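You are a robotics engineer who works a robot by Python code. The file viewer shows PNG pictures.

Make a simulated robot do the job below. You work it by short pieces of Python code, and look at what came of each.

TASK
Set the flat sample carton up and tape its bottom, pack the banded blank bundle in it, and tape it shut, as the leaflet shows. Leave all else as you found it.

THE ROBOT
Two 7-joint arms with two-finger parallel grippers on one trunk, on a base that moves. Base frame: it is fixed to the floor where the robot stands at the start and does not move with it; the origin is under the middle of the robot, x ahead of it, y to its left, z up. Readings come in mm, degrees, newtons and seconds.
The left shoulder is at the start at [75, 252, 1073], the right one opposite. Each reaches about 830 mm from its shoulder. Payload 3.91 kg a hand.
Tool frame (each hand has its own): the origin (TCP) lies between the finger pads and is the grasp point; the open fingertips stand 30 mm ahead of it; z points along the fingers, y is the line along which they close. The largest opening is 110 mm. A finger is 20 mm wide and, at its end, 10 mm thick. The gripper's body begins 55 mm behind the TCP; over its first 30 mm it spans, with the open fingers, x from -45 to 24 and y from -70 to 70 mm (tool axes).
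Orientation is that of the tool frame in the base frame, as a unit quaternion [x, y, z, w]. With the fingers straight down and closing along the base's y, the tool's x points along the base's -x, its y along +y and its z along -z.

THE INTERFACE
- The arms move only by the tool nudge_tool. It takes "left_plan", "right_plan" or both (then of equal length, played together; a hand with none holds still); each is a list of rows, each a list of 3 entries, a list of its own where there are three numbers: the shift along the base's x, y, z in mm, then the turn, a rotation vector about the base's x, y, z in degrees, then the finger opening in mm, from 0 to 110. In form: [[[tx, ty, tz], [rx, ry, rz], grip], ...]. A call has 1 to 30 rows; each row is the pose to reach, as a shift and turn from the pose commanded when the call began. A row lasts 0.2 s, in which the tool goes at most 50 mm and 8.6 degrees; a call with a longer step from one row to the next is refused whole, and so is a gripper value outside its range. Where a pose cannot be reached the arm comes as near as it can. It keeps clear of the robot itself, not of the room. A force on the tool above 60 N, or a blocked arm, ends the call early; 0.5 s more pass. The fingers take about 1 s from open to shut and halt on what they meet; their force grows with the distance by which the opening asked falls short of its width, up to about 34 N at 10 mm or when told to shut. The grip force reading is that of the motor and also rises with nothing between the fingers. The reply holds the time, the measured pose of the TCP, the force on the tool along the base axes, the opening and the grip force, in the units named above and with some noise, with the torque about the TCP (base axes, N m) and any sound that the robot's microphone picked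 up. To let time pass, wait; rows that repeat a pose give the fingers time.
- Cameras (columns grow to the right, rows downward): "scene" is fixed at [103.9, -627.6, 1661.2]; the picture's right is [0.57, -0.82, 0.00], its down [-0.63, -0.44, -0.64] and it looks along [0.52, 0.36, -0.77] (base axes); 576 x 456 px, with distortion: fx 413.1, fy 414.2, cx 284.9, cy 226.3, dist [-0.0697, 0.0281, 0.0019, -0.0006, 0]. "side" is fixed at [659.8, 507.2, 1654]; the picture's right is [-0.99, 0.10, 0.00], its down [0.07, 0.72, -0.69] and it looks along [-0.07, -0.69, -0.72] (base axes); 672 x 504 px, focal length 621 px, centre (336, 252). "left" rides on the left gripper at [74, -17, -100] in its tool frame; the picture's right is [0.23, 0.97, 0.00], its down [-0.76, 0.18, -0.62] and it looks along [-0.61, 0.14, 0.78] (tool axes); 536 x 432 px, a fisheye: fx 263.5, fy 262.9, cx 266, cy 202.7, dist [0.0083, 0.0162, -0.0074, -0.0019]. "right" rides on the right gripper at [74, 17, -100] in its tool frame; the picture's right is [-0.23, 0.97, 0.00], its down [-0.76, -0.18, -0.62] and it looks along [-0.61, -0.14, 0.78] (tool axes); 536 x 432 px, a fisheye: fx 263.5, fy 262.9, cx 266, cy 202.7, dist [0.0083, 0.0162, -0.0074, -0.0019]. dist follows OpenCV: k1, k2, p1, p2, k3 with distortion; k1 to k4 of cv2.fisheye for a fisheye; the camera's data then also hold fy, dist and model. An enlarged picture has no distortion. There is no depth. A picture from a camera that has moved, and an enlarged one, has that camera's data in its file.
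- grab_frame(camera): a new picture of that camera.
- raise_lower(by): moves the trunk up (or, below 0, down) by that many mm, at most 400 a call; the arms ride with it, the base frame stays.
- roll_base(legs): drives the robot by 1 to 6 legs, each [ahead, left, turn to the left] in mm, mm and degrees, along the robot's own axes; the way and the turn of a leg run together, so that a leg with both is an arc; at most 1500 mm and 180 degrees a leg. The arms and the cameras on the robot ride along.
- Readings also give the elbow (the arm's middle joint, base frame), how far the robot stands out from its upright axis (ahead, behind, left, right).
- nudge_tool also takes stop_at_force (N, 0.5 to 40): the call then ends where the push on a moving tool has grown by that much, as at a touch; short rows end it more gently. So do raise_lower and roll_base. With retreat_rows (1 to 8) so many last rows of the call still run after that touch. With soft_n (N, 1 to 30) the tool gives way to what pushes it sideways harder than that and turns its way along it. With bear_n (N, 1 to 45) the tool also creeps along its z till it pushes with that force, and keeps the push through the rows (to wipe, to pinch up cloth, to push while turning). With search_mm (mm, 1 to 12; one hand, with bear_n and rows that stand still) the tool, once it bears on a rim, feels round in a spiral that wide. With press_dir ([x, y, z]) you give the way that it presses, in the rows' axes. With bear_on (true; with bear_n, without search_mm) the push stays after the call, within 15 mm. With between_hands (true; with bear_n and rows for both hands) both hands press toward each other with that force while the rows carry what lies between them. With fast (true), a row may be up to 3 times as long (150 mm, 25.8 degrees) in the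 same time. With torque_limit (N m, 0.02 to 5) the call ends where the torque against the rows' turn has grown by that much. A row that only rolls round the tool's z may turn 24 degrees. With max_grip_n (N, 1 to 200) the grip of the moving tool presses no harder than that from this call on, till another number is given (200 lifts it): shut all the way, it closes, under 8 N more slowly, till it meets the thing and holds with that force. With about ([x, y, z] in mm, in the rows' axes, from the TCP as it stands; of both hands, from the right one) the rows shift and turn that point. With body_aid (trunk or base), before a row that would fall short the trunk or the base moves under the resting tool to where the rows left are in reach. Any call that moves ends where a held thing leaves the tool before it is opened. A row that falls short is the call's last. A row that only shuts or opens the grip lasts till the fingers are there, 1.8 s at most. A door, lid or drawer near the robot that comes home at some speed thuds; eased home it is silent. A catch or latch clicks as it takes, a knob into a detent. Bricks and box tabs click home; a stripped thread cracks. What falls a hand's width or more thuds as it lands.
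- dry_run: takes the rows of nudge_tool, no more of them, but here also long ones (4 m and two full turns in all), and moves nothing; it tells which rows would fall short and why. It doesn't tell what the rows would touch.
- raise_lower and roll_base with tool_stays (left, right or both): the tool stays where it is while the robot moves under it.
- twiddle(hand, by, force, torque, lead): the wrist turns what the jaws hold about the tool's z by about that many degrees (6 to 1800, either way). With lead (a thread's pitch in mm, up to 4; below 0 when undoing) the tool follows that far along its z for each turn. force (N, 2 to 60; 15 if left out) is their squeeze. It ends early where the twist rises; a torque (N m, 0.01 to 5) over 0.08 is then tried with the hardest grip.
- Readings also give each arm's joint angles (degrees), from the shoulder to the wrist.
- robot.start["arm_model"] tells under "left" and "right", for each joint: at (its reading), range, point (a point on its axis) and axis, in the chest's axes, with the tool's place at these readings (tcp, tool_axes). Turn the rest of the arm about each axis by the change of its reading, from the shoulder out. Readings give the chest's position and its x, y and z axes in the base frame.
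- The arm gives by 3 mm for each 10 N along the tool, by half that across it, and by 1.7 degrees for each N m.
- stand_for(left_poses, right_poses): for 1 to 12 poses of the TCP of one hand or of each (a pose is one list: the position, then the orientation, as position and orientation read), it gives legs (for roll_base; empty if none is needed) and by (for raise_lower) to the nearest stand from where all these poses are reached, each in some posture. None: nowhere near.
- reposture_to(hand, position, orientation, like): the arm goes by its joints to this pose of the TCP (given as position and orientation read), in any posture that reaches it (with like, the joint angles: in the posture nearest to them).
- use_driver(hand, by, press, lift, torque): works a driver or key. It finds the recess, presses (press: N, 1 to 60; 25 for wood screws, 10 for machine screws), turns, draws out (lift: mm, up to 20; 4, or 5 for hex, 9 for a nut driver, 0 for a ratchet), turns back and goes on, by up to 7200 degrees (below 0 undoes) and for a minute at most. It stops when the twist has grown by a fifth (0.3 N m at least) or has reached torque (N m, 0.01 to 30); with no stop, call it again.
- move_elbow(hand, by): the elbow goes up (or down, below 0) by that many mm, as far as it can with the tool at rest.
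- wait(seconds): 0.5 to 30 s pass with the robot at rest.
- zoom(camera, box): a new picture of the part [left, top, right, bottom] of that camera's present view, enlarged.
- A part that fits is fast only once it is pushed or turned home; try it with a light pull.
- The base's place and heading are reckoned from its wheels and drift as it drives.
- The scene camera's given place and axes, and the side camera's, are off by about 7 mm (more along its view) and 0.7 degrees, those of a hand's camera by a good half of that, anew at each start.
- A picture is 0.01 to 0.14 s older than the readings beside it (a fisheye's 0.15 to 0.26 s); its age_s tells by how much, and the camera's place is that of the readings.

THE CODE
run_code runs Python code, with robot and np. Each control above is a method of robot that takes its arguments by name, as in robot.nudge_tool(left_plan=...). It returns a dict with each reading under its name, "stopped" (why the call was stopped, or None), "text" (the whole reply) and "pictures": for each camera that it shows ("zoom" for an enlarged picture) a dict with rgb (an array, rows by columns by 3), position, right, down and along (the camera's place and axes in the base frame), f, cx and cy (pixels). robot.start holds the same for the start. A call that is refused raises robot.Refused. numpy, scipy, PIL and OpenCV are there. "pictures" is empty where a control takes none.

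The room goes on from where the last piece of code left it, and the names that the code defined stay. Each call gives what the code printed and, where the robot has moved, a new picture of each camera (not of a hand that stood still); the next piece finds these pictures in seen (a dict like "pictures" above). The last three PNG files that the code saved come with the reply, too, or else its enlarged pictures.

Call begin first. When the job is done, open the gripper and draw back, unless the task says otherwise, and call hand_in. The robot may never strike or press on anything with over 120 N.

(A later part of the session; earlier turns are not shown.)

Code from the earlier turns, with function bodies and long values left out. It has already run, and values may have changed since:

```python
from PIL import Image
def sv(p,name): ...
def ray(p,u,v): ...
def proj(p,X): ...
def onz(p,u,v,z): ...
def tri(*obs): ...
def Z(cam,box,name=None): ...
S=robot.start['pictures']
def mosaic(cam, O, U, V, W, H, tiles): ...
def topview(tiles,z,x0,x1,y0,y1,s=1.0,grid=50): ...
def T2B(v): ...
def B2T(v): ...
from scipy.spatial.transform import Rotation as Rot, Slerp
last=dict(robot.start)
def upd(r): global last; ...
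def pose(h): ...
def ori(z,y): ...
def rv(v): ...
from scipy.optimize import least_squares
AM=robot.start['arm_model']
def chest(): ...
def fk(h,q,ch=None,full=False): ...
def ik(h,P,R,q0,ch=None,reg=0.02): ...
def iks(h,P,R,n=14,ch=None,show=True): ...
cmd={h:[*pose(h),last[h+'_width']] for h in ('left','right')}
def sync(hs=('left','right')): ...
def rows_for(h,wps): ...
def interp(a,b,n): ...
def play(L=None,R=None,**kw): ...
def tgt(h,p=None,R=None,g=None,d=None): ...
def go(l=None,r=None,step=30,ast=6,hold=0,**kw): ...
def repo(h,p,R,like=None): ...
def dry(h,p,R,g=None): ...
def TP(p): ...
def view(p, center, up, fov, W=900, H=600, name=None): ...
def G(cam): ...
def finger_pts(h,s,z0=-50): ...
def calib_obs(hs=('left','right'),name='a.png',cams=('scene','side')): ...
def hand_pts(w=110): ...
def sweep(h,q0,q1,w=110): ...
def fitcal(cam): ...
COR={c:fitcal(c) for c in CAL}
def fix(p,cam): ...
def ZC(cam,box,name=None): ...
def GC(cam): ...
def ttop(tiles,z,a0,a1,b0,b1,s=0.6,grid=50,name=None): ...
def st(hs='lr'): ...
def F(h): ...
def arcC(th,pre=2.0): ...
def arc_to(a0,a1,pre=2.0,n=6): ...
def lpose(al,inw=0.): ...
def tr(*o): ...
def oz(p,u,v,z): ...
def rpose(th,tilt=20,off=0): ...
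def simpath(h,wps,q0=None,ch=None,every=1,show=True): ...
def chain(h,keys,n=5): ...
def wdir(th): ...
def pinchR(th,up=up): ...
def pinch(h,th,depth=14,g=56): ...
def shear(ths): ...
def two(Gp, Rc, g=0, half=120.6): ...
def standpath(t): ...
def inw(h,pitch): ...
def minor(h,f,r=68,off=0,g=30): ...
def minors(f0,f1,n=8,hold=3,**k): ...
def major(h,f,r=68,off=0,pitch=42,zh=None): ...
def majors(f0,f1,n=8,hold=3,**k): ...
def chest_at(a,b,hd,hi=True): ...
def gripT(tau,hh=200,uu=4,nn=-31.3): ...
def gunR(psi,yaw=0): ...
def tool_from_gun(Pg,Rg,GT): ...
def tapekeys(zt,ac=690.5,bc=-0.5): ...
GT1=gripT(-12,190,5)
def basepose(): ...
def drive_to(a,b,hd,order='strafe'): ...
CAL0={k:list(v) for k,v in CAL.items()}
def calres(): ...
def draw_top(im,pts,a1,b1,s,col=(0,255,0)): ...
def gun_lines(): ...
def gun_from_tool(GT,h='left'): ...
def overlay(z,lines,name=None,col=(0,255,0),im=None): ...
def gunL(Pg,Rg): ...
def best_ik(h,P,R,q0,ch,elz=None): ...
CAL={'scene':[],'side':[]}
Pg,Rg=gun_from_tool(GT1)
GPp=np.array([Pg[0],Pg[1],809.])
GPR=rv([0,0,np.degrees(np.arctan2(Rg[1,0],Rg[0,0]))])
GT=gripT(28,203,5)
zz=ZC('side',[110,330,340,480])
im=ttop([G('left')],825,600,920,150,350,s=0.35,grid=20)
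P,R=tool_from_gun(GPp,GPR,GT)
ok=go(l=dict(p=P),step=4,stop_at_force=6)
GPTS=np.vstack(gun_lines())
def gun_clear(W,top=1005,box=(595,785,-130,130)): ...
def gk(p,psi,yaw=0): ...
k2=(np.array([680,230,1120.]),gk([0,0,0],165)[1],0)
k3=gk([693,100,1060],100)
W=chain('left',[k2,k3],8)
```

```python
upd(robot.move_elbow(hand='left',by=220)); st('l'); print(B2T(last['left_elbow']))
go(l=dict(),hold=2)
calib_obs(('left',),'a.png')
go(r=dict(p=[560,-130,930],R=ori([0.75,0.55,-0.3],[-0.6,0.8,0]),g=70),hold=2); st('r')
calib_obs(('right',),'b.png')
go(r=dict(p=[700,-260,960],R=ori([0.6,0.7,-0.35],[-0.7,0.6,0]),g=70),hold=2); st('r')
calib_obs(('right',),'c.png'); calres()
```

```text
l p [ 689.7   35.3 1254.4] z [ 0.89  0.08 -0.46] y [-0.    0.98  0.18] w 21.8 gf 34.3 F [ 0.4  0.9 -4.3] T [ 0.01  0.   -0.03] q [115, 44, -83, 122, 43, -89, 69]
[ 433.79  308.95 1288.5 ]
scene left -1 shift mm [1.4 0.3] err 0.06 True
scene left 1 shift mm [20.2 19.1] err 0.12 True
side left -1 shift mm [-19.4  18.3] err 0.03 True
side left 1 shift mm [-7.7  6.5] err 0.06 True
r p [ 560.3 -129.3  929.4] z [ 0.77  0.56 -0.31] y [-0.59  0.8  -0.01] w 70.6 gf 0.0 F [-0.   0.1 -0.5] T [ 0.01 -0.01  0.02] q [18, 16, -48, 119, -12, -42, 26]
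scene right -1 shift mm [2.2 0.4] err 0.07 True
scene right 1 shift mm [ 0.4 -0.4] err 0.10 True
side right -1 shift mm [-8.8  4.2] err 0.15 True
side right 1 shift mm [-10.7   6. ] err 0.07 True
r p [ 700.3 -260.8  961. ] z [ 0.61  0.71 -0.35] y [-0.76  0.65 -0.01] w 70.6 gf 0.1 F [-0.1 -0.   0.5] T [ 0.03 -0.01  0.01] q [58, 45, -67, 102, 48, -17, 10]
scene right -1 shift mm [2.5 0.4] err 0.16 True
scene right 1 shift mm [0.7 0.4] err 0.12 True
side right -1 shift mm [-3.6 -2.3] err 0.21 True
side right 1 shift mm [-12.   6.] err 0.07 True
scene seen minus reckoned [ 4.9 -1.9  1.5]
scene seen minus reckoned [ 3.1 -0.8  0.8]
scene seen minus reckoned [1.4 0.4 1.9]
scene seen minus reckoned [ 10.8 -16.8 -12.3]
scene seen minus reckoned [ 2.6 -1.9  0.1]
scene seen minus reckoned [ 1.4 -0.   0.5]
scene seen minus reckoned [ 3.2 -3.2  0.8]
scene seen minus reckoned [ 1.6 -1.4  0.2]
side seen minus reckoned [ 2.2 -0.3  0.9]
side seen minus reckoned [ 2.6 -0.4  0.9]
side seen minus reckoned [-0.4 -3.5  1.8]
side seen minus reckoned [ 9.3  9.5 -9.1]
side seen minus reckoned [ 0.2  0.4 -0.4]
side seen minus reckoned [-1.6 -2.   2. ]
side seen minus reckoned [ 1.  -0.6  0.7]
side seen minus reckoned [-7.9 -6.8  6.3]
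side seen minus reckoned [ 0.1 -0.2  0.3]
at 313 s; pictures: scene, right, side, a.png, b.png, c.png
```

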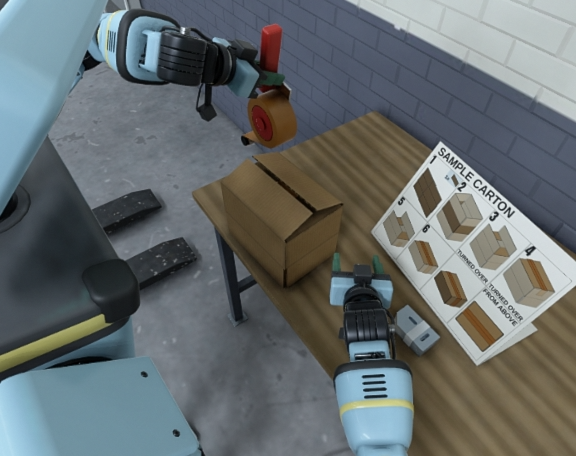

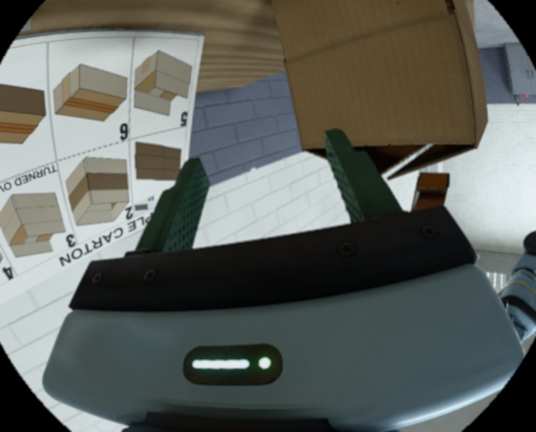

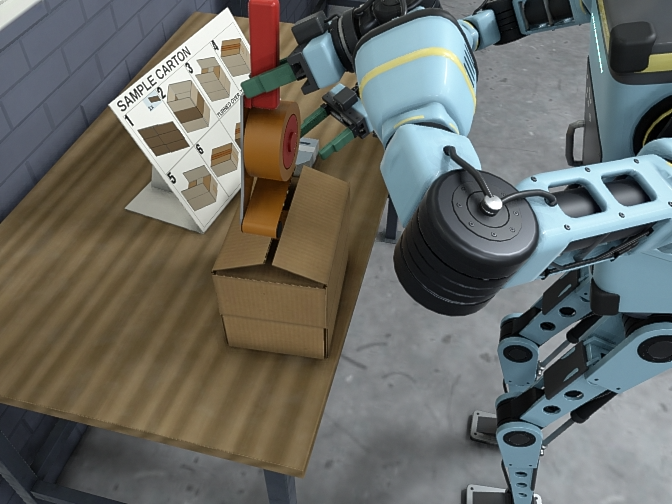

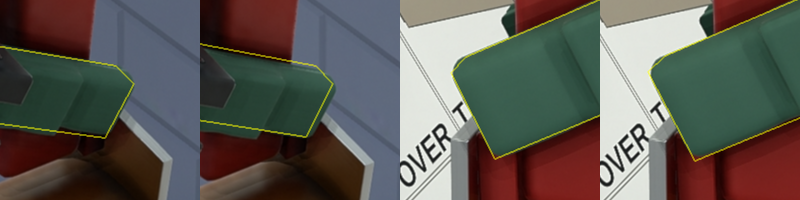

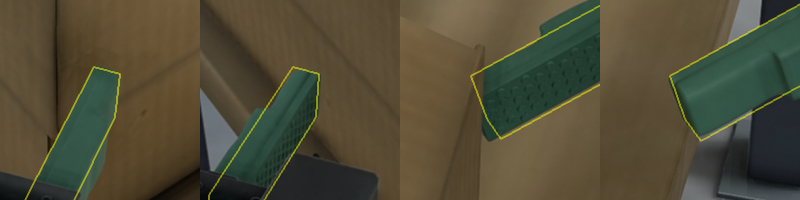

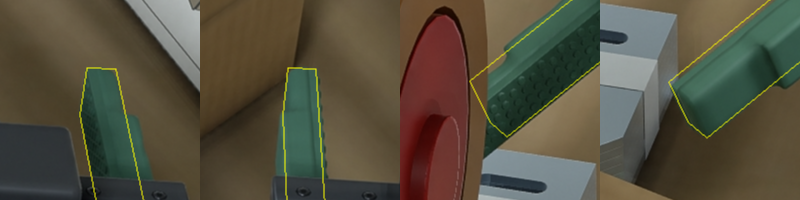

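```python
new={}
for cam in CAL:
    t,R=COR[cam];o=np.array(S[cam]['position'])+t;new[cam]=[]
    for X,d,b in CAL[cam]:
        dd=R@d;v=X-o
        if np.linalg.norm(dd*(v@dd)-v)<6: new[cam].append((X,d,b))
CAL={c:new[c]+[(X-T2B([1.8,-1.2,0]),d,b) for X,d,b in CAL0[c]] for c in new}
COR={c:fitcal(c) for c in CAL}
z1=ZC('scene',[200,90,360,300]); z2=ZC('side',[170,90,400,380])
Pg,Rg=gun_from_tool(GT)
overlay(z1,gunL(Pg,Rg),'a.png');overlay(z2,gunL(Pg,Rg),'b.png')
im=np.hstack([ttop([z1],967,570,830,-160,160,s=0.45,grid=20),ttop([z2],967,570,830,-160,160,s=0.45,grid=20)]);Image.fromarray(im).save('c.png')
```

```text
scene [-9.06  6.13 -0.78 -3.12 -7.08 -7.05] res [2.5 0.9 1.2 0.6 1.4 1.5 1.2 0.7 0.7 1.4 0.6 1.4 1.9 0.9 1.9 1.5 0.6]
side [  2.48  -8.74   3.01   2.84   8.78 -10.46] res [0.9 1.1 2.8 1.  3.5 0.5 1.2 0.8 0.3 0.7 0.9 1.6 1.6 0.6 2.3]
at 313 s; pictures: a.png, b.png, c.png
```

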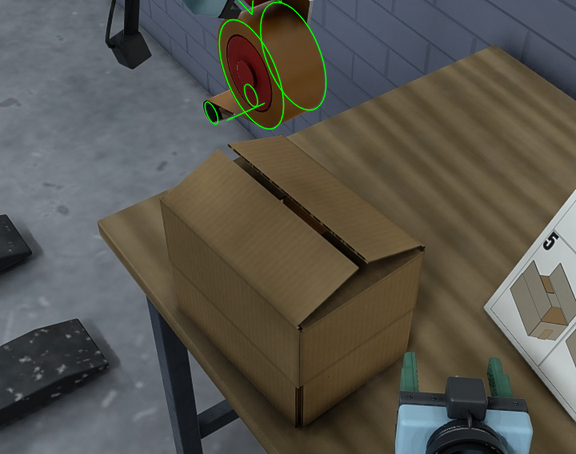

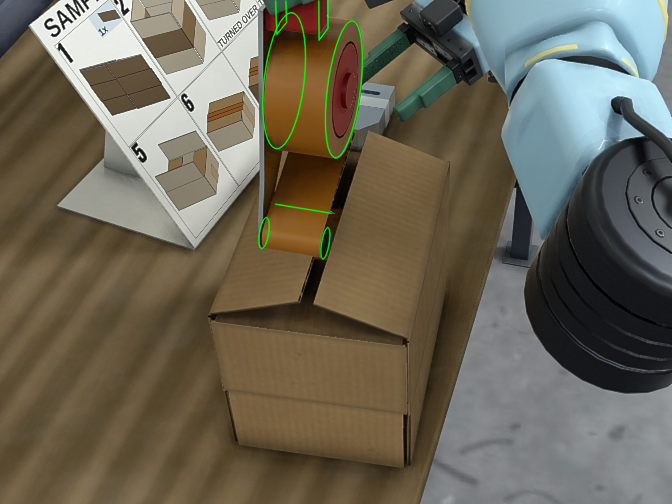

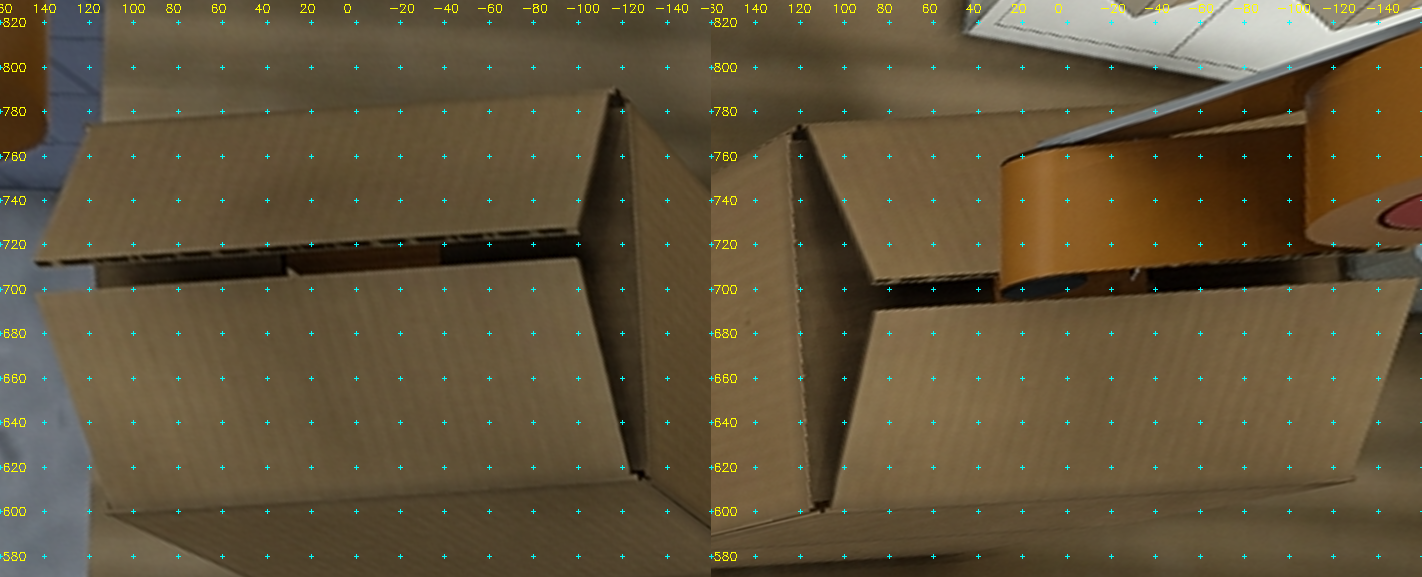

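```python
BX=dict(c=np.array([694.5,-3.7,0.]),yaw=3.7,zt=969.)
def bx(a,b,z): return BX['c']+rv([0,0,BX['yaw']])@np.array([a,b,0.])+[0,0,BX['zt']+z]
def gb(b,z,psi,a=0): return gk(bx(a,b,z),psi,BX['yaw'])
def holder(a,b,z,yaw=20,g=90,pitch=27):
    y=np.radians(yaw+BX['yaw']);p=np.radians(pitch)
    R=ori([np.cos(y)*np.cos(p),np.sin(y)*np.cos(p),-np.sin(p)],[-np.sin(y),np.cos(y),0])
    return (bx(a,b,z)-R@np.array([10,0,30.]),R,g)
def dense_hand(h,w):
    P=[[x,s*y,z] for s in(-1,1) for x in(-10,10) for y in (w/2,w/2+12) for z in np.linspace(-55,30,8)]
    P+=[[x,y,z] for x in(-45,-10,24) for y in np.linspace(-70,70,8) for z in(-55,-80,-105)]
    c=17 if h=='right' else -17
    P+=[[x,c+y,z] for x in (60,92) for y in(-16,16) for z in(-95,-128)]
    return np.array(P,float)
def arm_spheres(h,q,w,gun=False):
    P,R,pts=fk(h,q,None,True);Sx=[]
    for a,b,r in ((pts[2],pts[3],55),(pts[3],pts[5],58),(pts[5],pts[6],48)):
        Sx+=[np.r_[a+(b-a)*t,r] for t in np.linspace(0,1,7)]
    X=P+dense_hand(h,w)@R.T
    if gun:
        Rg=R@GT[1].T;Gp=np.vstack([GPTS,[[hh,nn,-28] for hh in range(0,190,15) for nn in (-5,-30,-60)]]);X=np.vstack([X,P-Rg@GT[0]+Gp@Rg.T])
    return np.vstack([np.array(Sx),np.c_[X,np.zeros(len(X))]])
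def arm_gap(ql,qr,wl=22,wr=90,gun=True):
    A=arm_spheres('left',ql,wl,gun);B=arm_spheres('right',qr,wr)
    D=np.linalg.norm(A[:,None,:3]-B[None,:,:3],axis=2)-A[:,3:4]-B[None,:,3]
    i,j=np.unravel_index(D.argmin(),D.shape);return round(D[i,j]),A[i].round(),B[j].round()
def box_gap(h,W,top=35):
    m=1e9;Rb=rv([0,0,BX['yaw']])
    for P,R,g in W:
        X=(P+dense_hand(h,max(g,3))@R.T-BX['c'])@Rb
        d=np.stack([abs(X[:,0])-89,abs(X[:,1])-122,X[:,2]-BX['zt']-top*np.clip(1-abs(X[:,0])/89,0,1)],1)
        m=min(m,(np.linalg.norm(np.maximum(d,0),axis=1)+np.minimum(d.max(1),0)).min())
    return round(m)
H1=holder(0,55,0);H2=holder(-62,0,0,12,70)
qr1=best_ik('right',H1[0],H1[1],np.array(last['right_joint angles']),chest(),950);print(qr1)
qr2=best_ik('right',H2[0],H2[1],qr1[0],chest(),950);print(qr2)
q=np.array(last['left_joint angles'])
for k,qr,w in ((gb(-165,-55,105),qr1,90),(gb(-134,-55,105),qr1,90),(gb(-134,0,105),qr1,90),(gb(-55,12.5,95),qr1,90),(gb(-55,12.5,95),qr2,70),(gb(20,12.5,80),qr2,70),(gb(121,12.5,55),qr2,70),(gb(134,-70,30),qr2,70),(gb(140,-70,65),qr2,70)):
    q,e,m=best_ik('left',k[0],k[1],q,chest(),1260);print(round(e),round(m),q.round(),arm_gap(q,qr[0],22,w))
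```

```text
(array([ 70.06,  -7.92, -81.21,  80.77,  -2.28, -67.7 ,  69.81]), np.float64(0.012444196892726429), np.float64(15.082769845287494))
(array([ 60.57,  -2.43, -79.2 ,  98.97, -12.23, -85.1 ,  69.7 ]), np.float64(0.011922877123672116), np.float64(20.574698254491867))
0 12 [ 112.  -11. -108.   81.   41.  -91.   93.] (19, array([ 549., -257., 1081.,    0.]), array([ 480., -228., 1066.,   58.]))
0 17 [ 115.   -6. -110.   88.   42.  -90.   97.] (11, array([ 547., -226., 1081.,    0.]), array([ 480., -228., 1066.,   58.]))
0 17 [ 122.   -6. -108.   89.   48.  -89.   94.] (39, array([ 549., -257., 1128.,    0.]), array([ 480., -228., 1066.,   58.]))
0 31 [ 128.   16. -110.  111.   46.  -84.  103.] (29, array([671., -51., 989.,   0.]), array([644., -46., 995.,   0.]))
0 31 [ 128.   16. -110.  111.   46.  -84.  103.] (17, array([671., -50., 988.,   0.]), array([654., -50., 987.,   0.]))
0 18 [114.  46. -94. 126.  36. -78.  96.] (35, array([666.,  27., 985.,   0.]), array([632.,  28., 987.,   0.]))
0 20 [ 124.   82. -112.  124.   42.  -33.   95.] (71, array([662., 103., 983.,   0.]), array([629.,  40., 987.,   0.]))
0 35 [  97.   85. -112.  105.   82.   14.   62.] (103, array([661., 137., 997.,   0.]), array([629.,  40., 987.,   0.]))
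0 19 [ 113.   78. -112.  125.   21.  -38.  104.] (53, array([665.,  77., 998.,   0.]), array([629.,  40., 987.,   0.]))
at 313 s; pictures: none, as the robot has not moved
```

```python
qs=best_ik('left',*gb(-134,-52,105)[:2],np.array([115,-6,-110,88,42,-90,97.]),chest(),1280)[0]
qs2=best_ik('left',*gb(-134,-52,120)[:2],qs,chest(),1280)[0]
def ik_el(h,P,R,q0,elz,wt=0.05):
    rg=np.array(AM[h]['range']);ch=chest()
    def f(q):
        p,r,pts=fk(h,q,ch,True)
        return np.r_[p-P,200*Rot.from_matrix(r@R.T).as_rotvec(),0.002*(q-q0),wt*(pts[3][2]-elz)]
    s=least_squares(f,np.clip(q0,rg[:,0]+6,rg[:,1]-6),bounds=(rg[:,0]+5,rg[:,1]-5),max_nfev=60)
    return s.x,np.linalg.norm(s.fun[:6])
for pitch,yw,bb in ((27,20,55),(20,20,55),(20,20,30),(20,28,45),(16,20,45)):
    H=holder(0,bb,0,yw,90,pitch)
    for ez in (900,1000,1080):
        q,e=ik_el('right',H[0],H[1],qr1[0],ez,0.01)
        print(pitch,yw,bb,round(e,1),q.round(),fk('right',q,None,True)[2][3].round(),arm_gap(qs,q)[0],arm_gap(qs2,q)[0],box_gap('right',[(H[0],H[1],90)],0))
```

```text
27 20 55 0.0 [ 46. -18. -53.  81. -21. -62.  40.] [ 367. -280.  984.] 70 51 0
27 20 55 0.0 [ 53. -13. -62.  81. -15. -65.  50.] [ 403. -303. 1001.] 59 48 0
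27 20 55 0.0 [ 75.  -7. -86.  81.   1. -68.  75.] [ 474. -332. 1080.] 2 -15 0
20 20 55 0.0 [ 41. -18. -52.  81. -30. -54.  41.] [ 345. -281.  969.] 91 72 0
20 20 55 0.0 [ 55. -10. -69.  81. -21. -61.  60.] [ 410. -319. 1001.] 60 63 0
20 20 55 0.0 [ 75.  -7. -91.  81.  -7. -67.  84.] [ 476. -337. 1080.] 6 -15 0
20 20 30 0.0 [ 39. -14. -51.  86. -27. -54.  39.] [ 343. -300.  959.] 82 64 0
20 20 30 0.0 [ 56.  -5. -70.  86. -19. -62.  61.] [ 418. -347. 1001.] 47 53 0
20 20 30 0.0 [ 76.  -2. -92.  86.  -7. -67.  84.] [ 481. -362. 1080.] 1 -18 0
20 28 45 0.1 [ 42. -12. -53.  86. -17. -50.  34.] [ 359. -314.  964.] 70 61 0
20 28 45 0.0 [ 56.  -4. -69.  86. -13. -54.  54.] [ 420. -353. 1001.] 40 45 0
20 28 45 0.0 [ 76.  -1. -91.  86.  -5. -58.  80.] [ 482. -371. 1080.] -7 -20 0
16 20 45 0.1 [ 41. -14. -56.  83. -32. -52.  48.] [ 352. -302.  963.] 96 83 0
16 20 45 0.0 [ 56.  -7. -72.  83. -25. -60.  66.] [ 416. -337. 1001.] 58 60 0
16 20 45 0.0 [ 76.  -5. -95.  83. -12. -67.  89.] [ 478. -348. 1080.] 7 -14 0
at 313 s; pictures: none, as the robot has not moved
```

```python
H1=holder(0,50,0,20,90,24)
def gto(h,k,chk=True,**kw):
    if chk:
        g=box_gap(h,interp(cmd[h],k,12)); 
        if g<8: print('box gap',g,'- not moved'); return False
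    return go(**{h[0]:dict(p=k[0],R=k[1],g=k[2])},**kw)
gto('right',(np.array([600,-340,960.]),cmd['right'][1],90))
gto('right',(np.array([540,-230,900.]),H1[1],90)); st('r'); print(B2T(last['right_elbow']))
k=gb(-175,75,100); W=chain('left',[k,gb(-165,-20,105)],6); qs_=simpath('left',W,every=3); print([arm_gap(q,last['right_joint angles'])[0] for q in qs_])
```

```text
r p [ 538.8 -231.7  901. ] z [ 0.84  0.36 -0.41] y [-0.4   0.92 -0.  ] w 90.2 gf 0.0 F [-0.3 -0.2 -0.6] T [ 0.02 -0.    0.01] q [5, 22, -39, 127, -18, -46, 31]
[ 165.86 -513.81  918.9 ]
0 e0 m22 [115, 36, -84, 118, 42, -93, 73] el [ 461.  269. 1297.]
3 e0 m17 [116, 11, -87, 101, 41, -98, 80] el [ 505.  132. 1309.]
6 e0 m17 [115, -6, -90, 83, 40, -97, 82] el [ 502.   33. 1304.]
9 e0 m15 [112, -8, -96, 83, 38, -96, 84] el [ 504.   25. 1282.]
11 e0 m14 [110, -9, -99, 82, 36, -95, 86] el [ 505.   18. 1267.]
[270, 252, 228, 206, 192, 181, 170, 160, 151, 143, 136, 129]
at 316 s; pictures: scene, right, side
```

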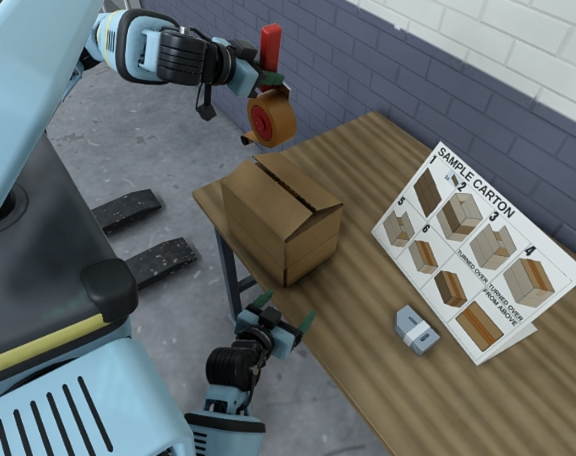

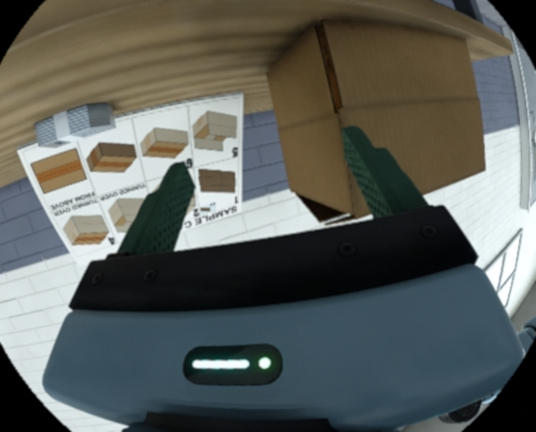

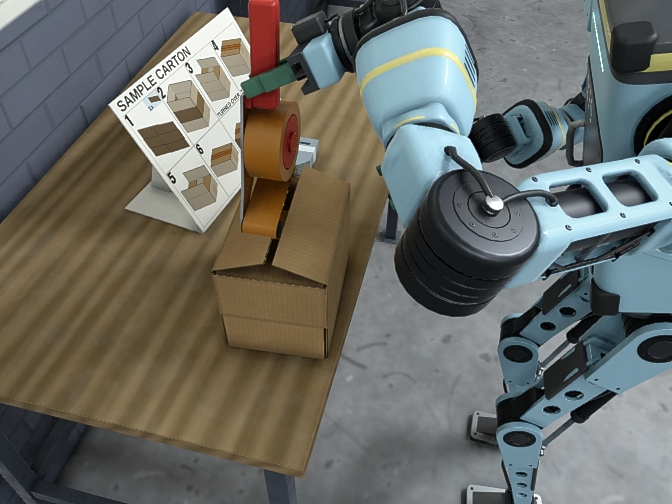

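```python
gto('left',gb(-170,75,100),ast=5); gto('left',gb(-160,10,105),hold=2); st('l'); print(B2T(last['left_elbow']))
keys=[(np.array([500,-30,930.]),H1[1],90),(np.array([530,0,1030.]),H1[1],90),holder(0,50,48,20,90,24),H1]
W=chain('right',keys,4); print(box_gap('right',W[:12]))
qs_=simpath('right',W,every=4); print([arm_gap(last['left_joint angles'],q)[0] for q in qs_])
```

```text
l p [ 706.6 -243.7 1166.9] z [ 0.87  0.18 -0.45] y [-0.06  0.96  0.26] w 21.8 gf 33.6 F [ 0.5 -0.  -3.6] T [-0.04  0.04  0.01] q [109, -7, -94, 83, 34, -98, 81]
[ 504.93   26.8  1268.  ]
17
0 e0 m19 [6, 14, -43, 125, -24, -49, 30] el [ 166. -468.  909.]
4 e0 m12 [8, -11, -56, 112, -42, -58, 29] el [ 176. -319.  914.]
8 e0 m2 [22, -21, -53, 107, -35, -68, 23] el [ 248. -265.  940.]
12 e0 m1 [41, -22, -47, 85, -25, -61, 31] el [ 344. -261.  980.]
15 e0 m4 [41, -19, -50, 82, -26, -57, 36] el [ 344. -275.  973.]
[128, 122, 133, 159, 151, 135, 110, 85, 75, 56, 42, 35, 47, 59, 71, 83]
at 319 s; pictures: scene, left, side
```

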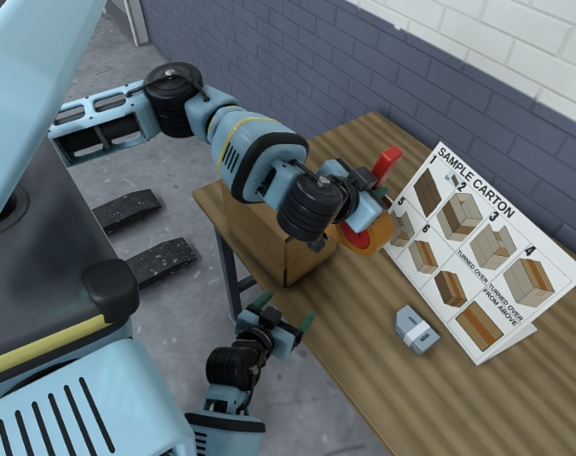

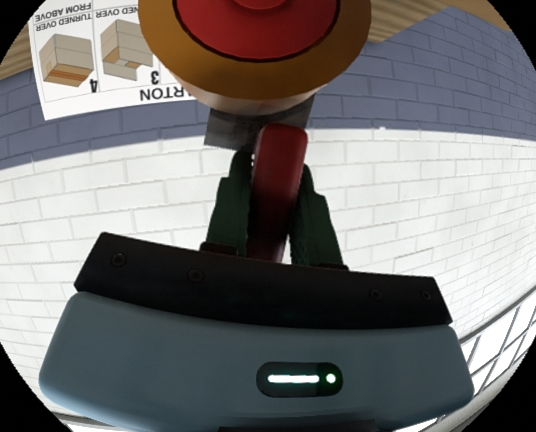

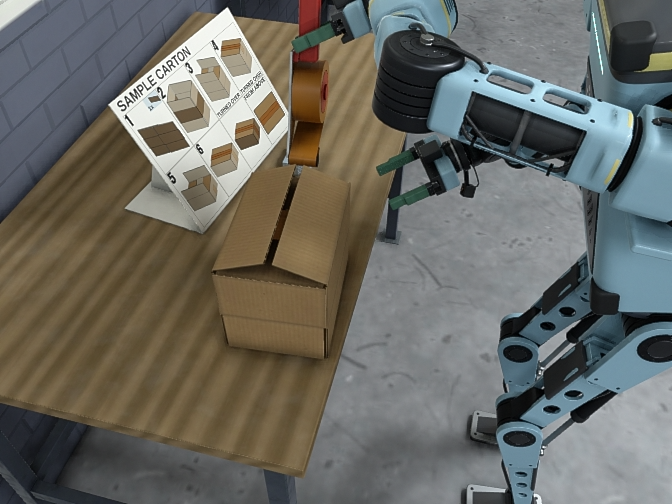

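```python
gto('left',gb(-170,40,105))
for k in [(np.array([535,-150,1010.]),H1[1],90),(np.array([560,-10,1040.]),H1[1],90),holder(0,50,45,20,90,24)]:
    if not gto('right',k,step=20): break
    st('r'); print(B2T(last['right_elbow']),arm_gap(last['left_joint angles'],last['right_joint angles']))
go(r=dict(),hold=2); st()
ZC('side',[200,130,400,300],'a.png');
```

```text
r p [ 535.  -152.  1011.1] z [ 0.84  0.37 -0.41] y [-0.4   0.92 -0.  ] w 90.2 gf 0.0 F [0.1 0.4 0.1] T [-0.    0.03 -0.03] q [15, 5, -47, 134, -21, -71, 22]
[ 218.98 -415.1   904.9 ] (94, array([ 681., -186., 1008.,    0.]), array([ 587., -191., 1008.,    0.]))
r p [ 560.7  -11.3 1041.8] z [ 0.84  0.36 -0.41] y [-0.4   0.92 -0.  ] w 90.2 gf 0.1 F [ 0.5 -0.3 -0.1] T [ 0.03  0.   -0.02] q [37, -9, -62, 112, -26, -80, 38]
[ 328.82 -325.21  943.9 ] (85, array([ 427.,   38., 1273.,   55.]), array([ 401.,  -81., 1117.,   58.]))
r p [ 670.    37.  1035.9] z [ 0.84  0.36 -0.41] y [-0.4   0.92 -0.  ] w 90.2 gf 0.0 F [-0.9  0.1  0.8] T [-0.02  0.03  0.03] q [54, -14, -60, 86, -16, -68, 46]
[ 405.05 -299.66 1004.3 ] (56, array([ 510.,  -35., 1283.,   58.]), array([ 511.,  -33., 1112.,   58.]))
l p [ 706.9 -254.9 1196.7] z [ 0.87  0.18 -0.45] y [-0.06  0.96  0.26] w 21.8 gf 33.8 F [-0.1  0.3 -4.9] T [-0.02  0.06 -0.02] q [112, -9, -92, 80, 36, -98, 79]
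r p [ 670.2   36.1 1035.8] z [ 0.84  0.36 -0.41] y [-0.4   0.92 -0.  ] w 90.2 gf 0.0 F [ 0.2 -0.6 -0.3] T [-0.03 -0.01 -0.03] q [54, -14, -60, 86, -16, -68, 46]
at 327 s; pictures: scene, right, left, side, a.png
```

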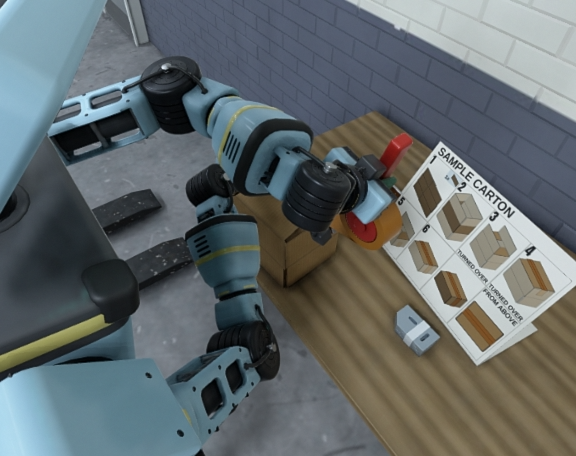

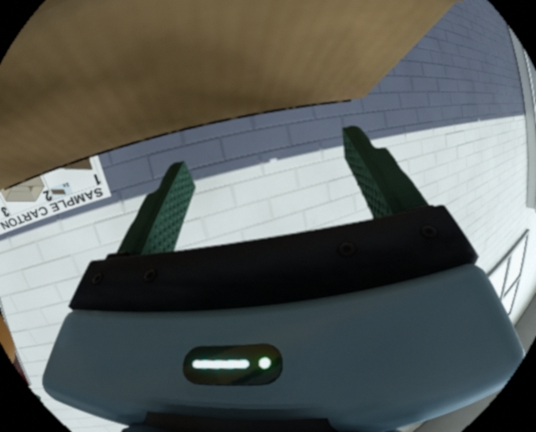

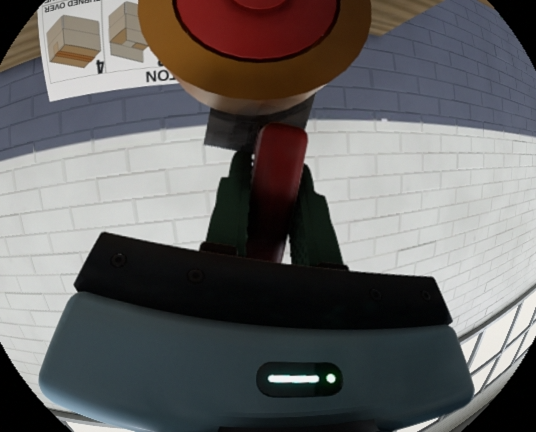

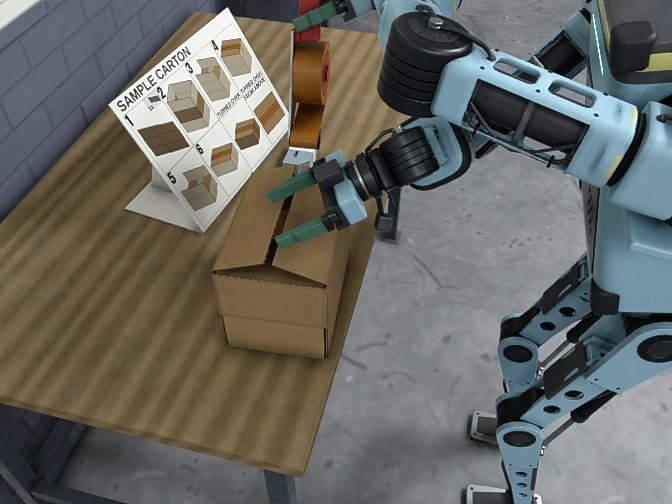

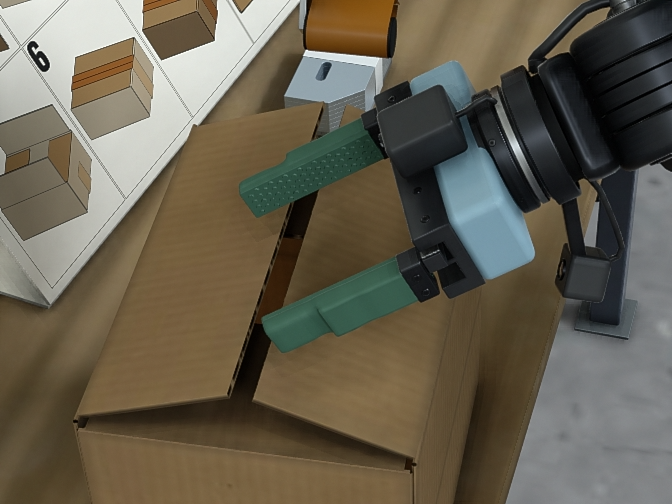

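```python
def meanF(h,t=0.6):
    upd(robot.wait(seconds=t)); return B2T(last[h+'_wrist_force'])
def press(h,dirv,target,maxd,bias=np.zeros(3),k=0.35,verbose=True):
    # push along dirv until the reaction reaches target
    dirv=np.array(dirv,float);tot=0
    for i in range(14):
        f=-(meanF(h)-bias)@dirv
        if verbose: print('  press',h,round(tot,1),'f %.1f'%f,pose(h)[0].round(1))
        if abs(f-target)<max(0.8,0.1*target) or tot>=maxd: return f
        d=float(np.clip((target-f)*k,-3,3)); tot+=d
        go(**{h[0]:dict(d=dirv*d)},hold=1)
    return f
k=holder(0,50,4,20,90,24); gto('right',k,chk=False,step=5,hold=2); st('r')
press('right',[0,0,-1],13,14)
st('r'); print(arm_gap(last['left_joint angles'],last['right_joint angles']))
z2=ZC('side',[190,130,400,370],'a.png')
ttop([z2],969,570,830,-160,160,s=0.45,grid=20,name='b.png');
```

```text
r p [671.1  36.4 997.2] z [ 0.84  0.36 -0.4 ] y [-0.4   0.92 -0.  ] w 90.2 gf 0.0 F [-0.5 -0.8  4.6] T [ 0.03 -0.09  0.01] q [51, -13, -61, 82, -19, -62, 49]
  press right 0 f 4.3 [671.1  36.4 997.2]
  press right 3.0 f 4.5 [670.1  36.  996. ]
  press right 6.0 f 5.0 [670.7  36.2 991.8]
  press right 8.8 f 7.0 [668.8  35.5 990.3]
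  press right 10.9 f 9.8 [668.8  36.7 988.9]
  press right 12.0 f 13.0 [669.1  37.  988.7]
r p [669.1  37.  988.7] z [ 0.84  0.37 -0.39] y [-0.4   0.91  0.  ] w 90.2 gf 0.1 F [ 1.   1.5 13. ] T [ 0.11 -0.27  0.02] q [50, -13, -61, 82, -21, -61, 50]
(106, array([ 508.,  -35., 1285.,   58.]), array([ 510.,  -33., 1063.,   58.]))
at 335 s; pictures: scene, right, side, a.png, b.png
```

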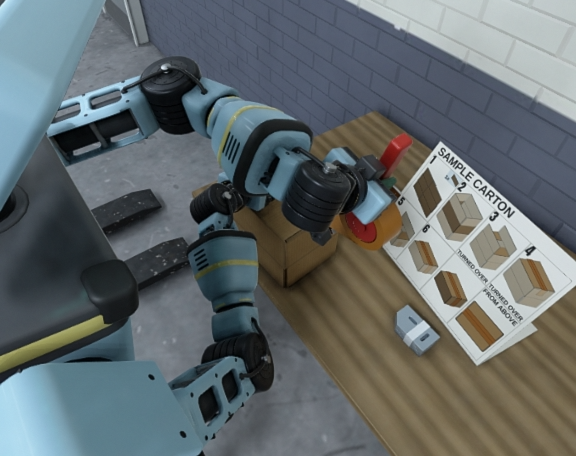

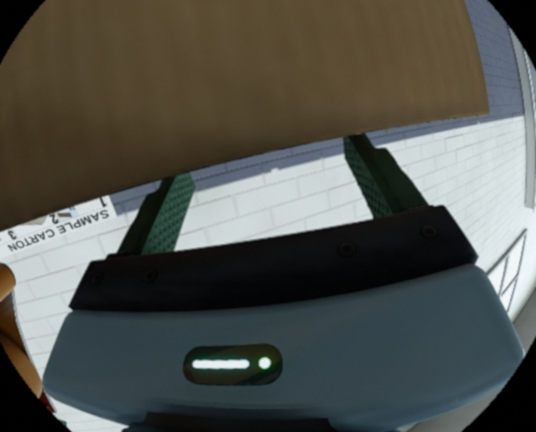

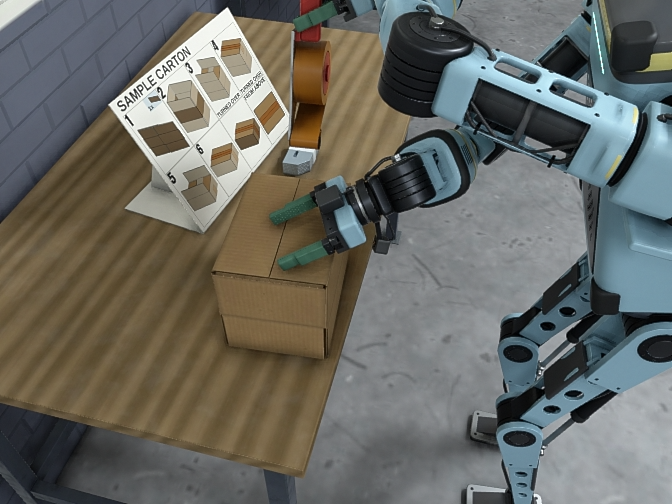

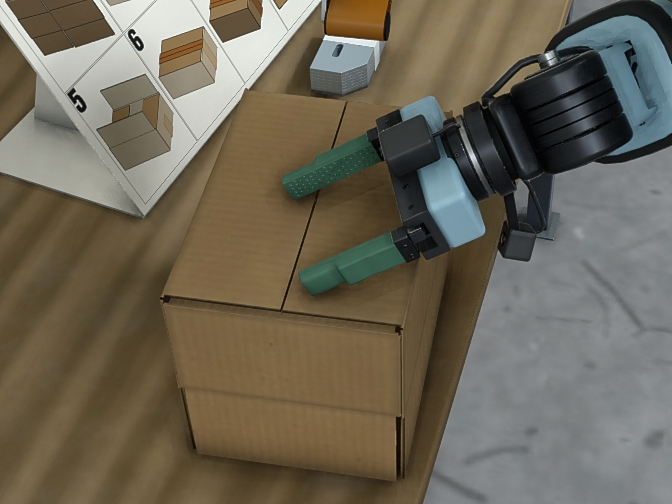

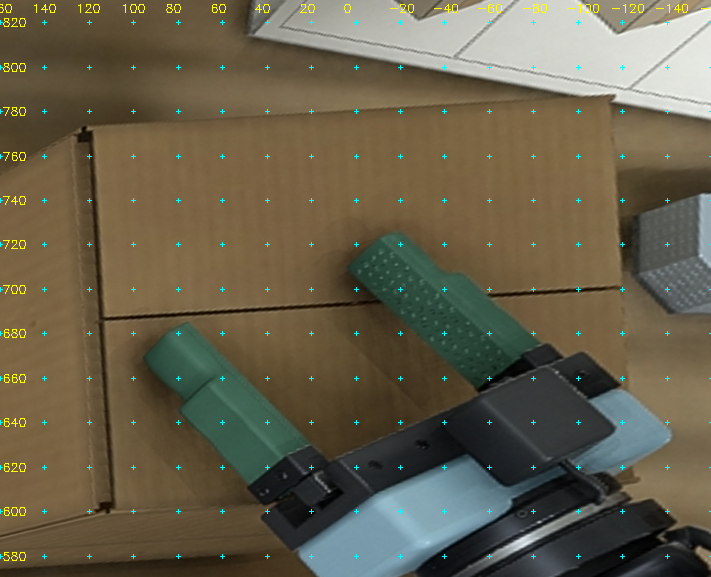

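```python
BX=dict(c=np.array([693.6,-3.0,0.]),yaw=3.5,zt=968.)
sb=rv([0,0,BX['yaw']])[:,1]
def roller():
    Pg,Rg=gun_from_tool(GT);Rb=rv([0,0,BX['yaw']]);p=Rb.T@(Pg-BX['c']-[0,0,BX['zt']]);h=Rb.T@Rg[:,0];u=Rb.T@Rg[:,2]
    return p.round(1),round(np.degrees(np.arctan2(h[2],h[1])),1),u.round(3)
gto('left',gb(-150,-52,105),chk=False,step=15,hold=3); print(roller(),arm_gap(last['left_joint angles'],last['right_joint angles'])); st()
BIAS=meanF('left',1.5); print(BIAS, B2T(last['left_torque']))
go(l=dict(d=sb*22),step=2,stop_at_force=3); print(roller(),last['stopped'])
press('left',sb,5,8,BIAS,k=0.8); print(roller()); st()
pr=G('right'); view(pr,bx(0,-135,-30),[0,0,1],50,name='a.png');
```

```text
(array([   1.4, -147.9,  -53.5]), np.float64(105.1), array([-1.  , -0.01, -0.  ])) (47, array([ 519.,  -66., 1222.,   58.]), array([ 509.,  -33., 1063.,   58.]))
l p [ 704.3 -233.7 1102.4] z [ 0.87  0.18 -0.45] y [-0.07  0.96  0.26] w 21.8 gf 34.0 F [ 0.2  0.2 -4.6] T [-0.01  0.03 -0.01] q [104, -6, -99, 85, 31, -96, 87]
r p [669.2  37.2 988.7] z [ 0.84  0.37 -0.39] y [-0.4   0.92 -0.  ] w 90.2 gf 0.0 F [-0.4 -0.1 12.4] T [ 0.16 -0.24  0.  ] q [51, -12, -62, 82, -20, -61, 51]
[ 0.52 -1.2  -4.7 ] [ 0.02  0.03 -0.02]
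(array([   0.7, -136.6,  -52.6]), np.float64(104.4), array([-1., -0.,  0.])) stopped in row 10 (left hand): the force on the tool changed by as much as was asked; the commanded pose now lies on the row's line, as far along as the tool got
  press left 0 f 0.9 [ 703.5 -222.4 1104.4]
  press left 3.0 f 0.8 [ 703.7 -217.6 1103.3]
  press left 6.0 f 0.3 [ 701.4 -214.4 1103.5]
  press left 9.0 f 0.5 [ 701.6 -212.  1103.7]
(array([   1.2, -127.2,  -52.6]), np.float64(104.7), array([-1.  ,  0.  , -0.01]))
l p [ 701.6 -212.  1103.7] z [ 0.88  0.17 -0.45] y [-0.06  0.97  0.25] w 21.8 gf 34.0 F [ 0.2 -1.7 -4.6] T [-0.34  0.01  0.02] q [104, -2, -99, 90, 30, -97, 87]
r p [669.8  37.  991.5] z [ 0.85  0.37 -0.38] y [-0.4   0.92 -0.  ] w 90.2 gf 0.0 F [-0.   0.6  4.7] T [ 0.03 -0.11  0.01] q [51, -12, -62, 82, -20, -61, 51]
at 346 s; pictures: scene, left, side, a.png
```

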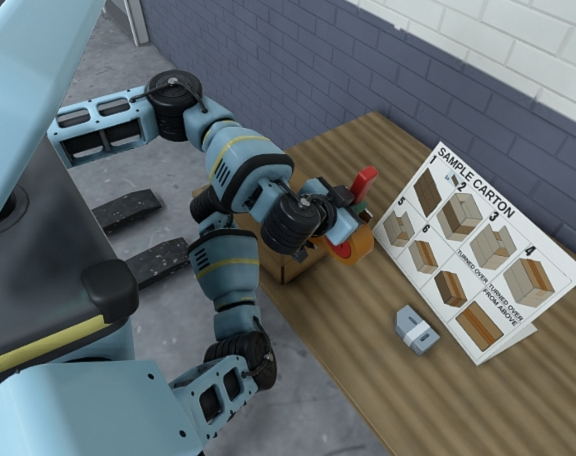

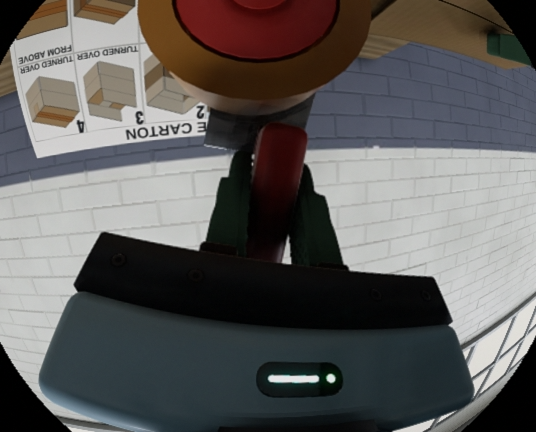

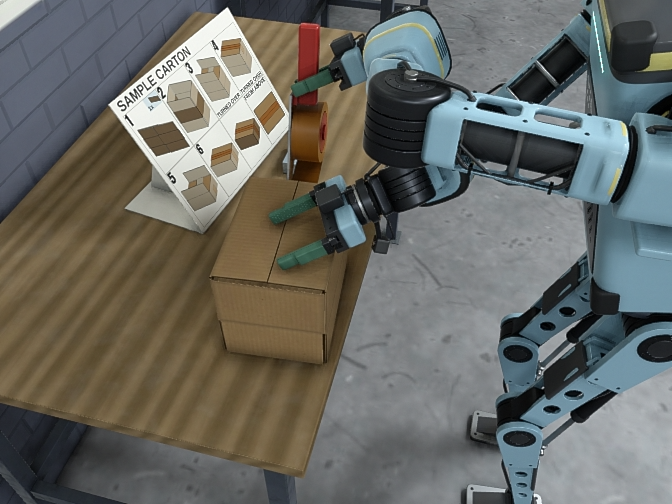

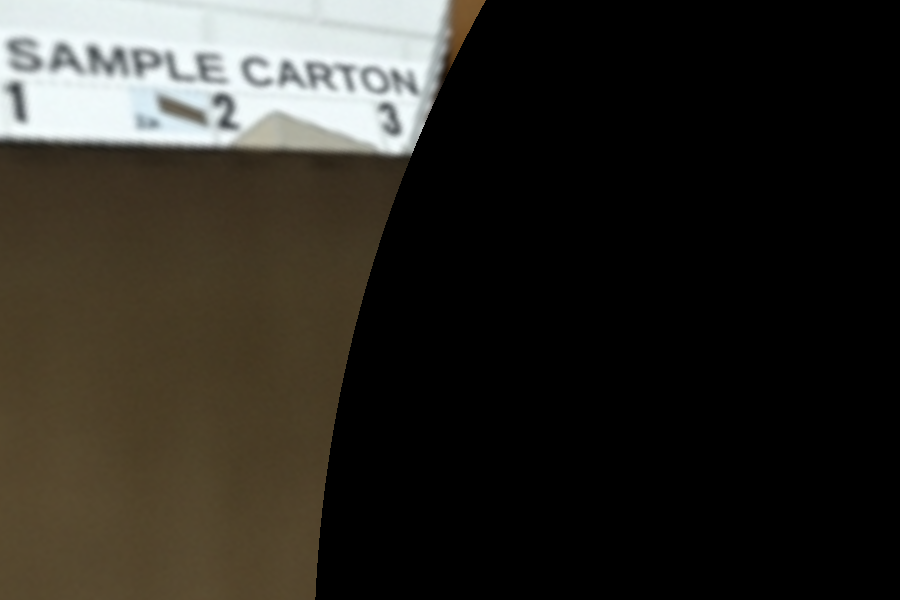

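```python
sync(['right'])
press('right',[0,0,-1],18,14,k=0.3)
TB=np.array([0.02,0.03,-0.02])
def rep(t=0.6):
    upd(robot.wait(seconds=t));p,psi,u=roller()
    print('roller',p,psi,'FL',(B2T(last['left_wrist_force'])-[0.2,-0.2,-4.3]).round(1),'TL',B2T(last['left_torque']).round(2),'w',last['left_width'],'FR',F('right'))
rep()
for i in range(3):
    go(l=dict(d=sb*2.5),hold=1); rep()
    if B2T(last['left_torque'])[0]<-0.75: break
z2=ZC('side',[190,110,400,370],'a.png')
ttop([z2],968,570,830,-160,160,s=0.45,grid=20,name='b.png');
```

```text
press right 0 f 4.7 [669.8  37.  991.5]
  press right 3.0 f 7.2 [668.9  36.9 988.4]
  press right 6.0 f 11.5 [668.6  37.4 988.2]
  press right 8.0 f 15.4 [668.8  37.9 988.7]
  press right 8.7 f 14.8 [668.8  37.9 988.7]
  press right 9.7 f 17.4 [668.8  38.3 988.6]
roller [   0.7 -125.5  -53.9] 104.9 FL [ 0.8 -0.1  0.7] TL [-0.25  0.01  0.  ] w 21.8 FR [ 0.1  0.1 17.1]
roller [  -0.1 -126.6  -52.2] 104.4 FL [-0.1 -3.1  0.5] TL [-0.54 -0.04  0.01] w 21.8 FR [ 0.8  0.2 16.6]
roller [   0.4 -126.3  -53.1] 103.9 FL [-0.1 -4.5  0.5] TL [-0.74 -0.02  0.02] w 21.8 FR [-0.2  0.9 16.5]
roller [   0.9 -126.1  -53.4] 103.7 FL [-0.4 -5.5  2.3] TL [-0.87 -0.11  0.02] w 21.8 FR [ 0.5 -0.2 17.2]
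at 356 s; pictures: scene, left, side, a.png, b.png
```

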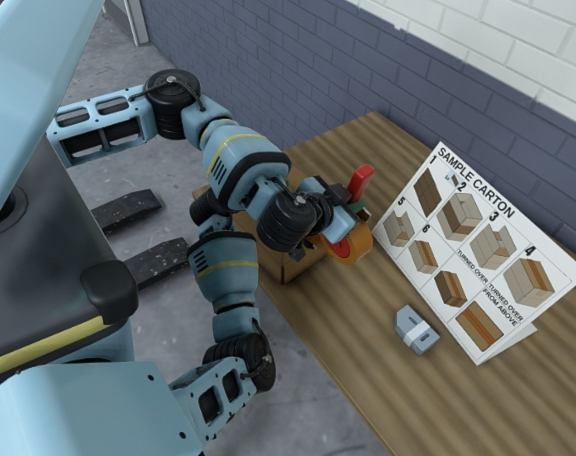

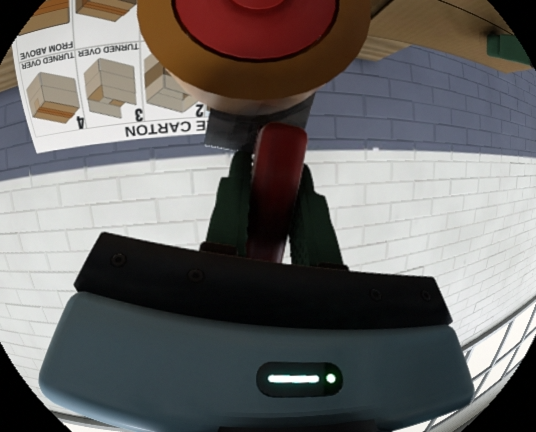

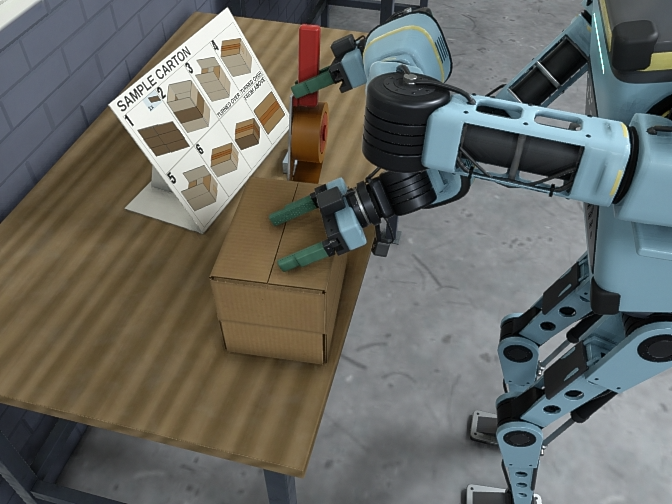

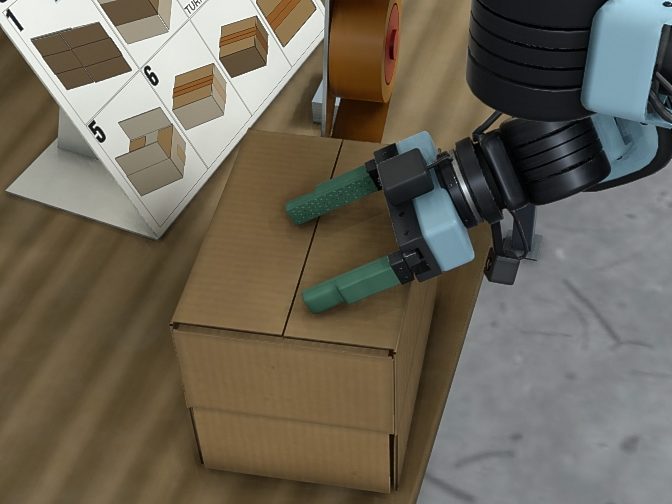

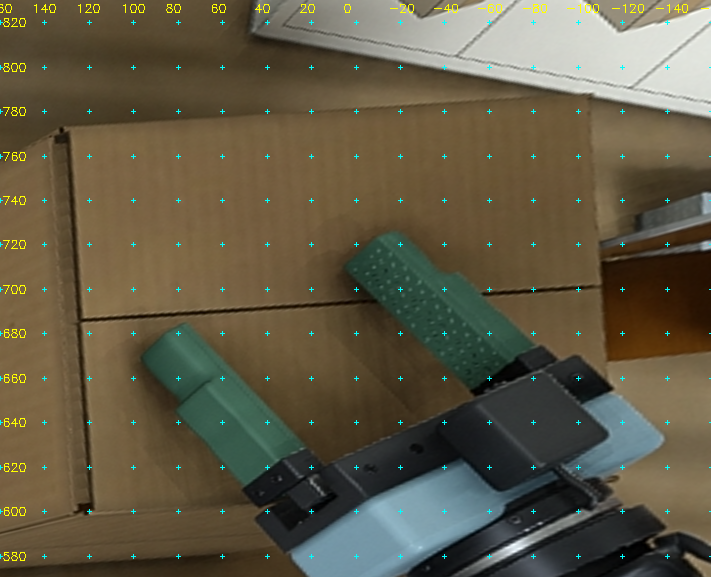

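```python
BX['c']=np.array([693.4,6.5,0.])
def cmd_roller():
    P,R,_=cmd['left'];Rg=R@GT[1].T;Pg=P-Rg@GT[0];Rb=rv([0,0,BX['yaw']]);h=Rb.T@Rg[:,0]
    return (Rb.T@(Pg-BX['c']-[0,0,BX['zt']])).round(1),round(np.degrees(np.arctan2(h[2],h[1])),1)
print(cmd_roller())
for i in range(4):
    go(l=dict(d=[0,0,7]),step=2.5,hold=1); rep(); st('l') if i==3 else None
```

```text
(array([   0.3, -129.6,  -52.6]), np.float64(104.4))
roller [   0.  -136.3  -46.7] 103.5 FL [-0.  -4.6 -0.6] TL [-0.98 -0.03 -0.04] w 21.8 FR [-0.3 -0.1 16.5]
roller [   0.3 -135.   -40.5] 103.6 FL [-0.5 -4.8 -0.9] TL [-0.86 -0.03 -0.02] w 21.8 FR [-0.5 -0.3 17.5]
roller [  -0.1 -135.2  -34. ] 103.5 FL [-0.1 -4.7  0.6] TL [-1.    0.   -0.05] w 21.8 FR [ 0.   0.9 17. ]
roller [  -0.8 -135.5  -25.9] 103.5 FL [-0.2 -5.4  0. ] TL [-0.98 -0.04 -0.04] w 21.8 FR [ 0.2  0.4 16. ]
l p [ 699.8 -206.9 1132.1] z [ 0.88  0.16 -0.45] y [-0.06  0.97  0.23] w 21.8 gf 33.8 F [ 0.  -5.6 -4.3] T [-0.98 -0.04 -0.04] q [106, 0, -96, 93, 31, -98, 86]
at 362 s; pictures: scene, left, side
```

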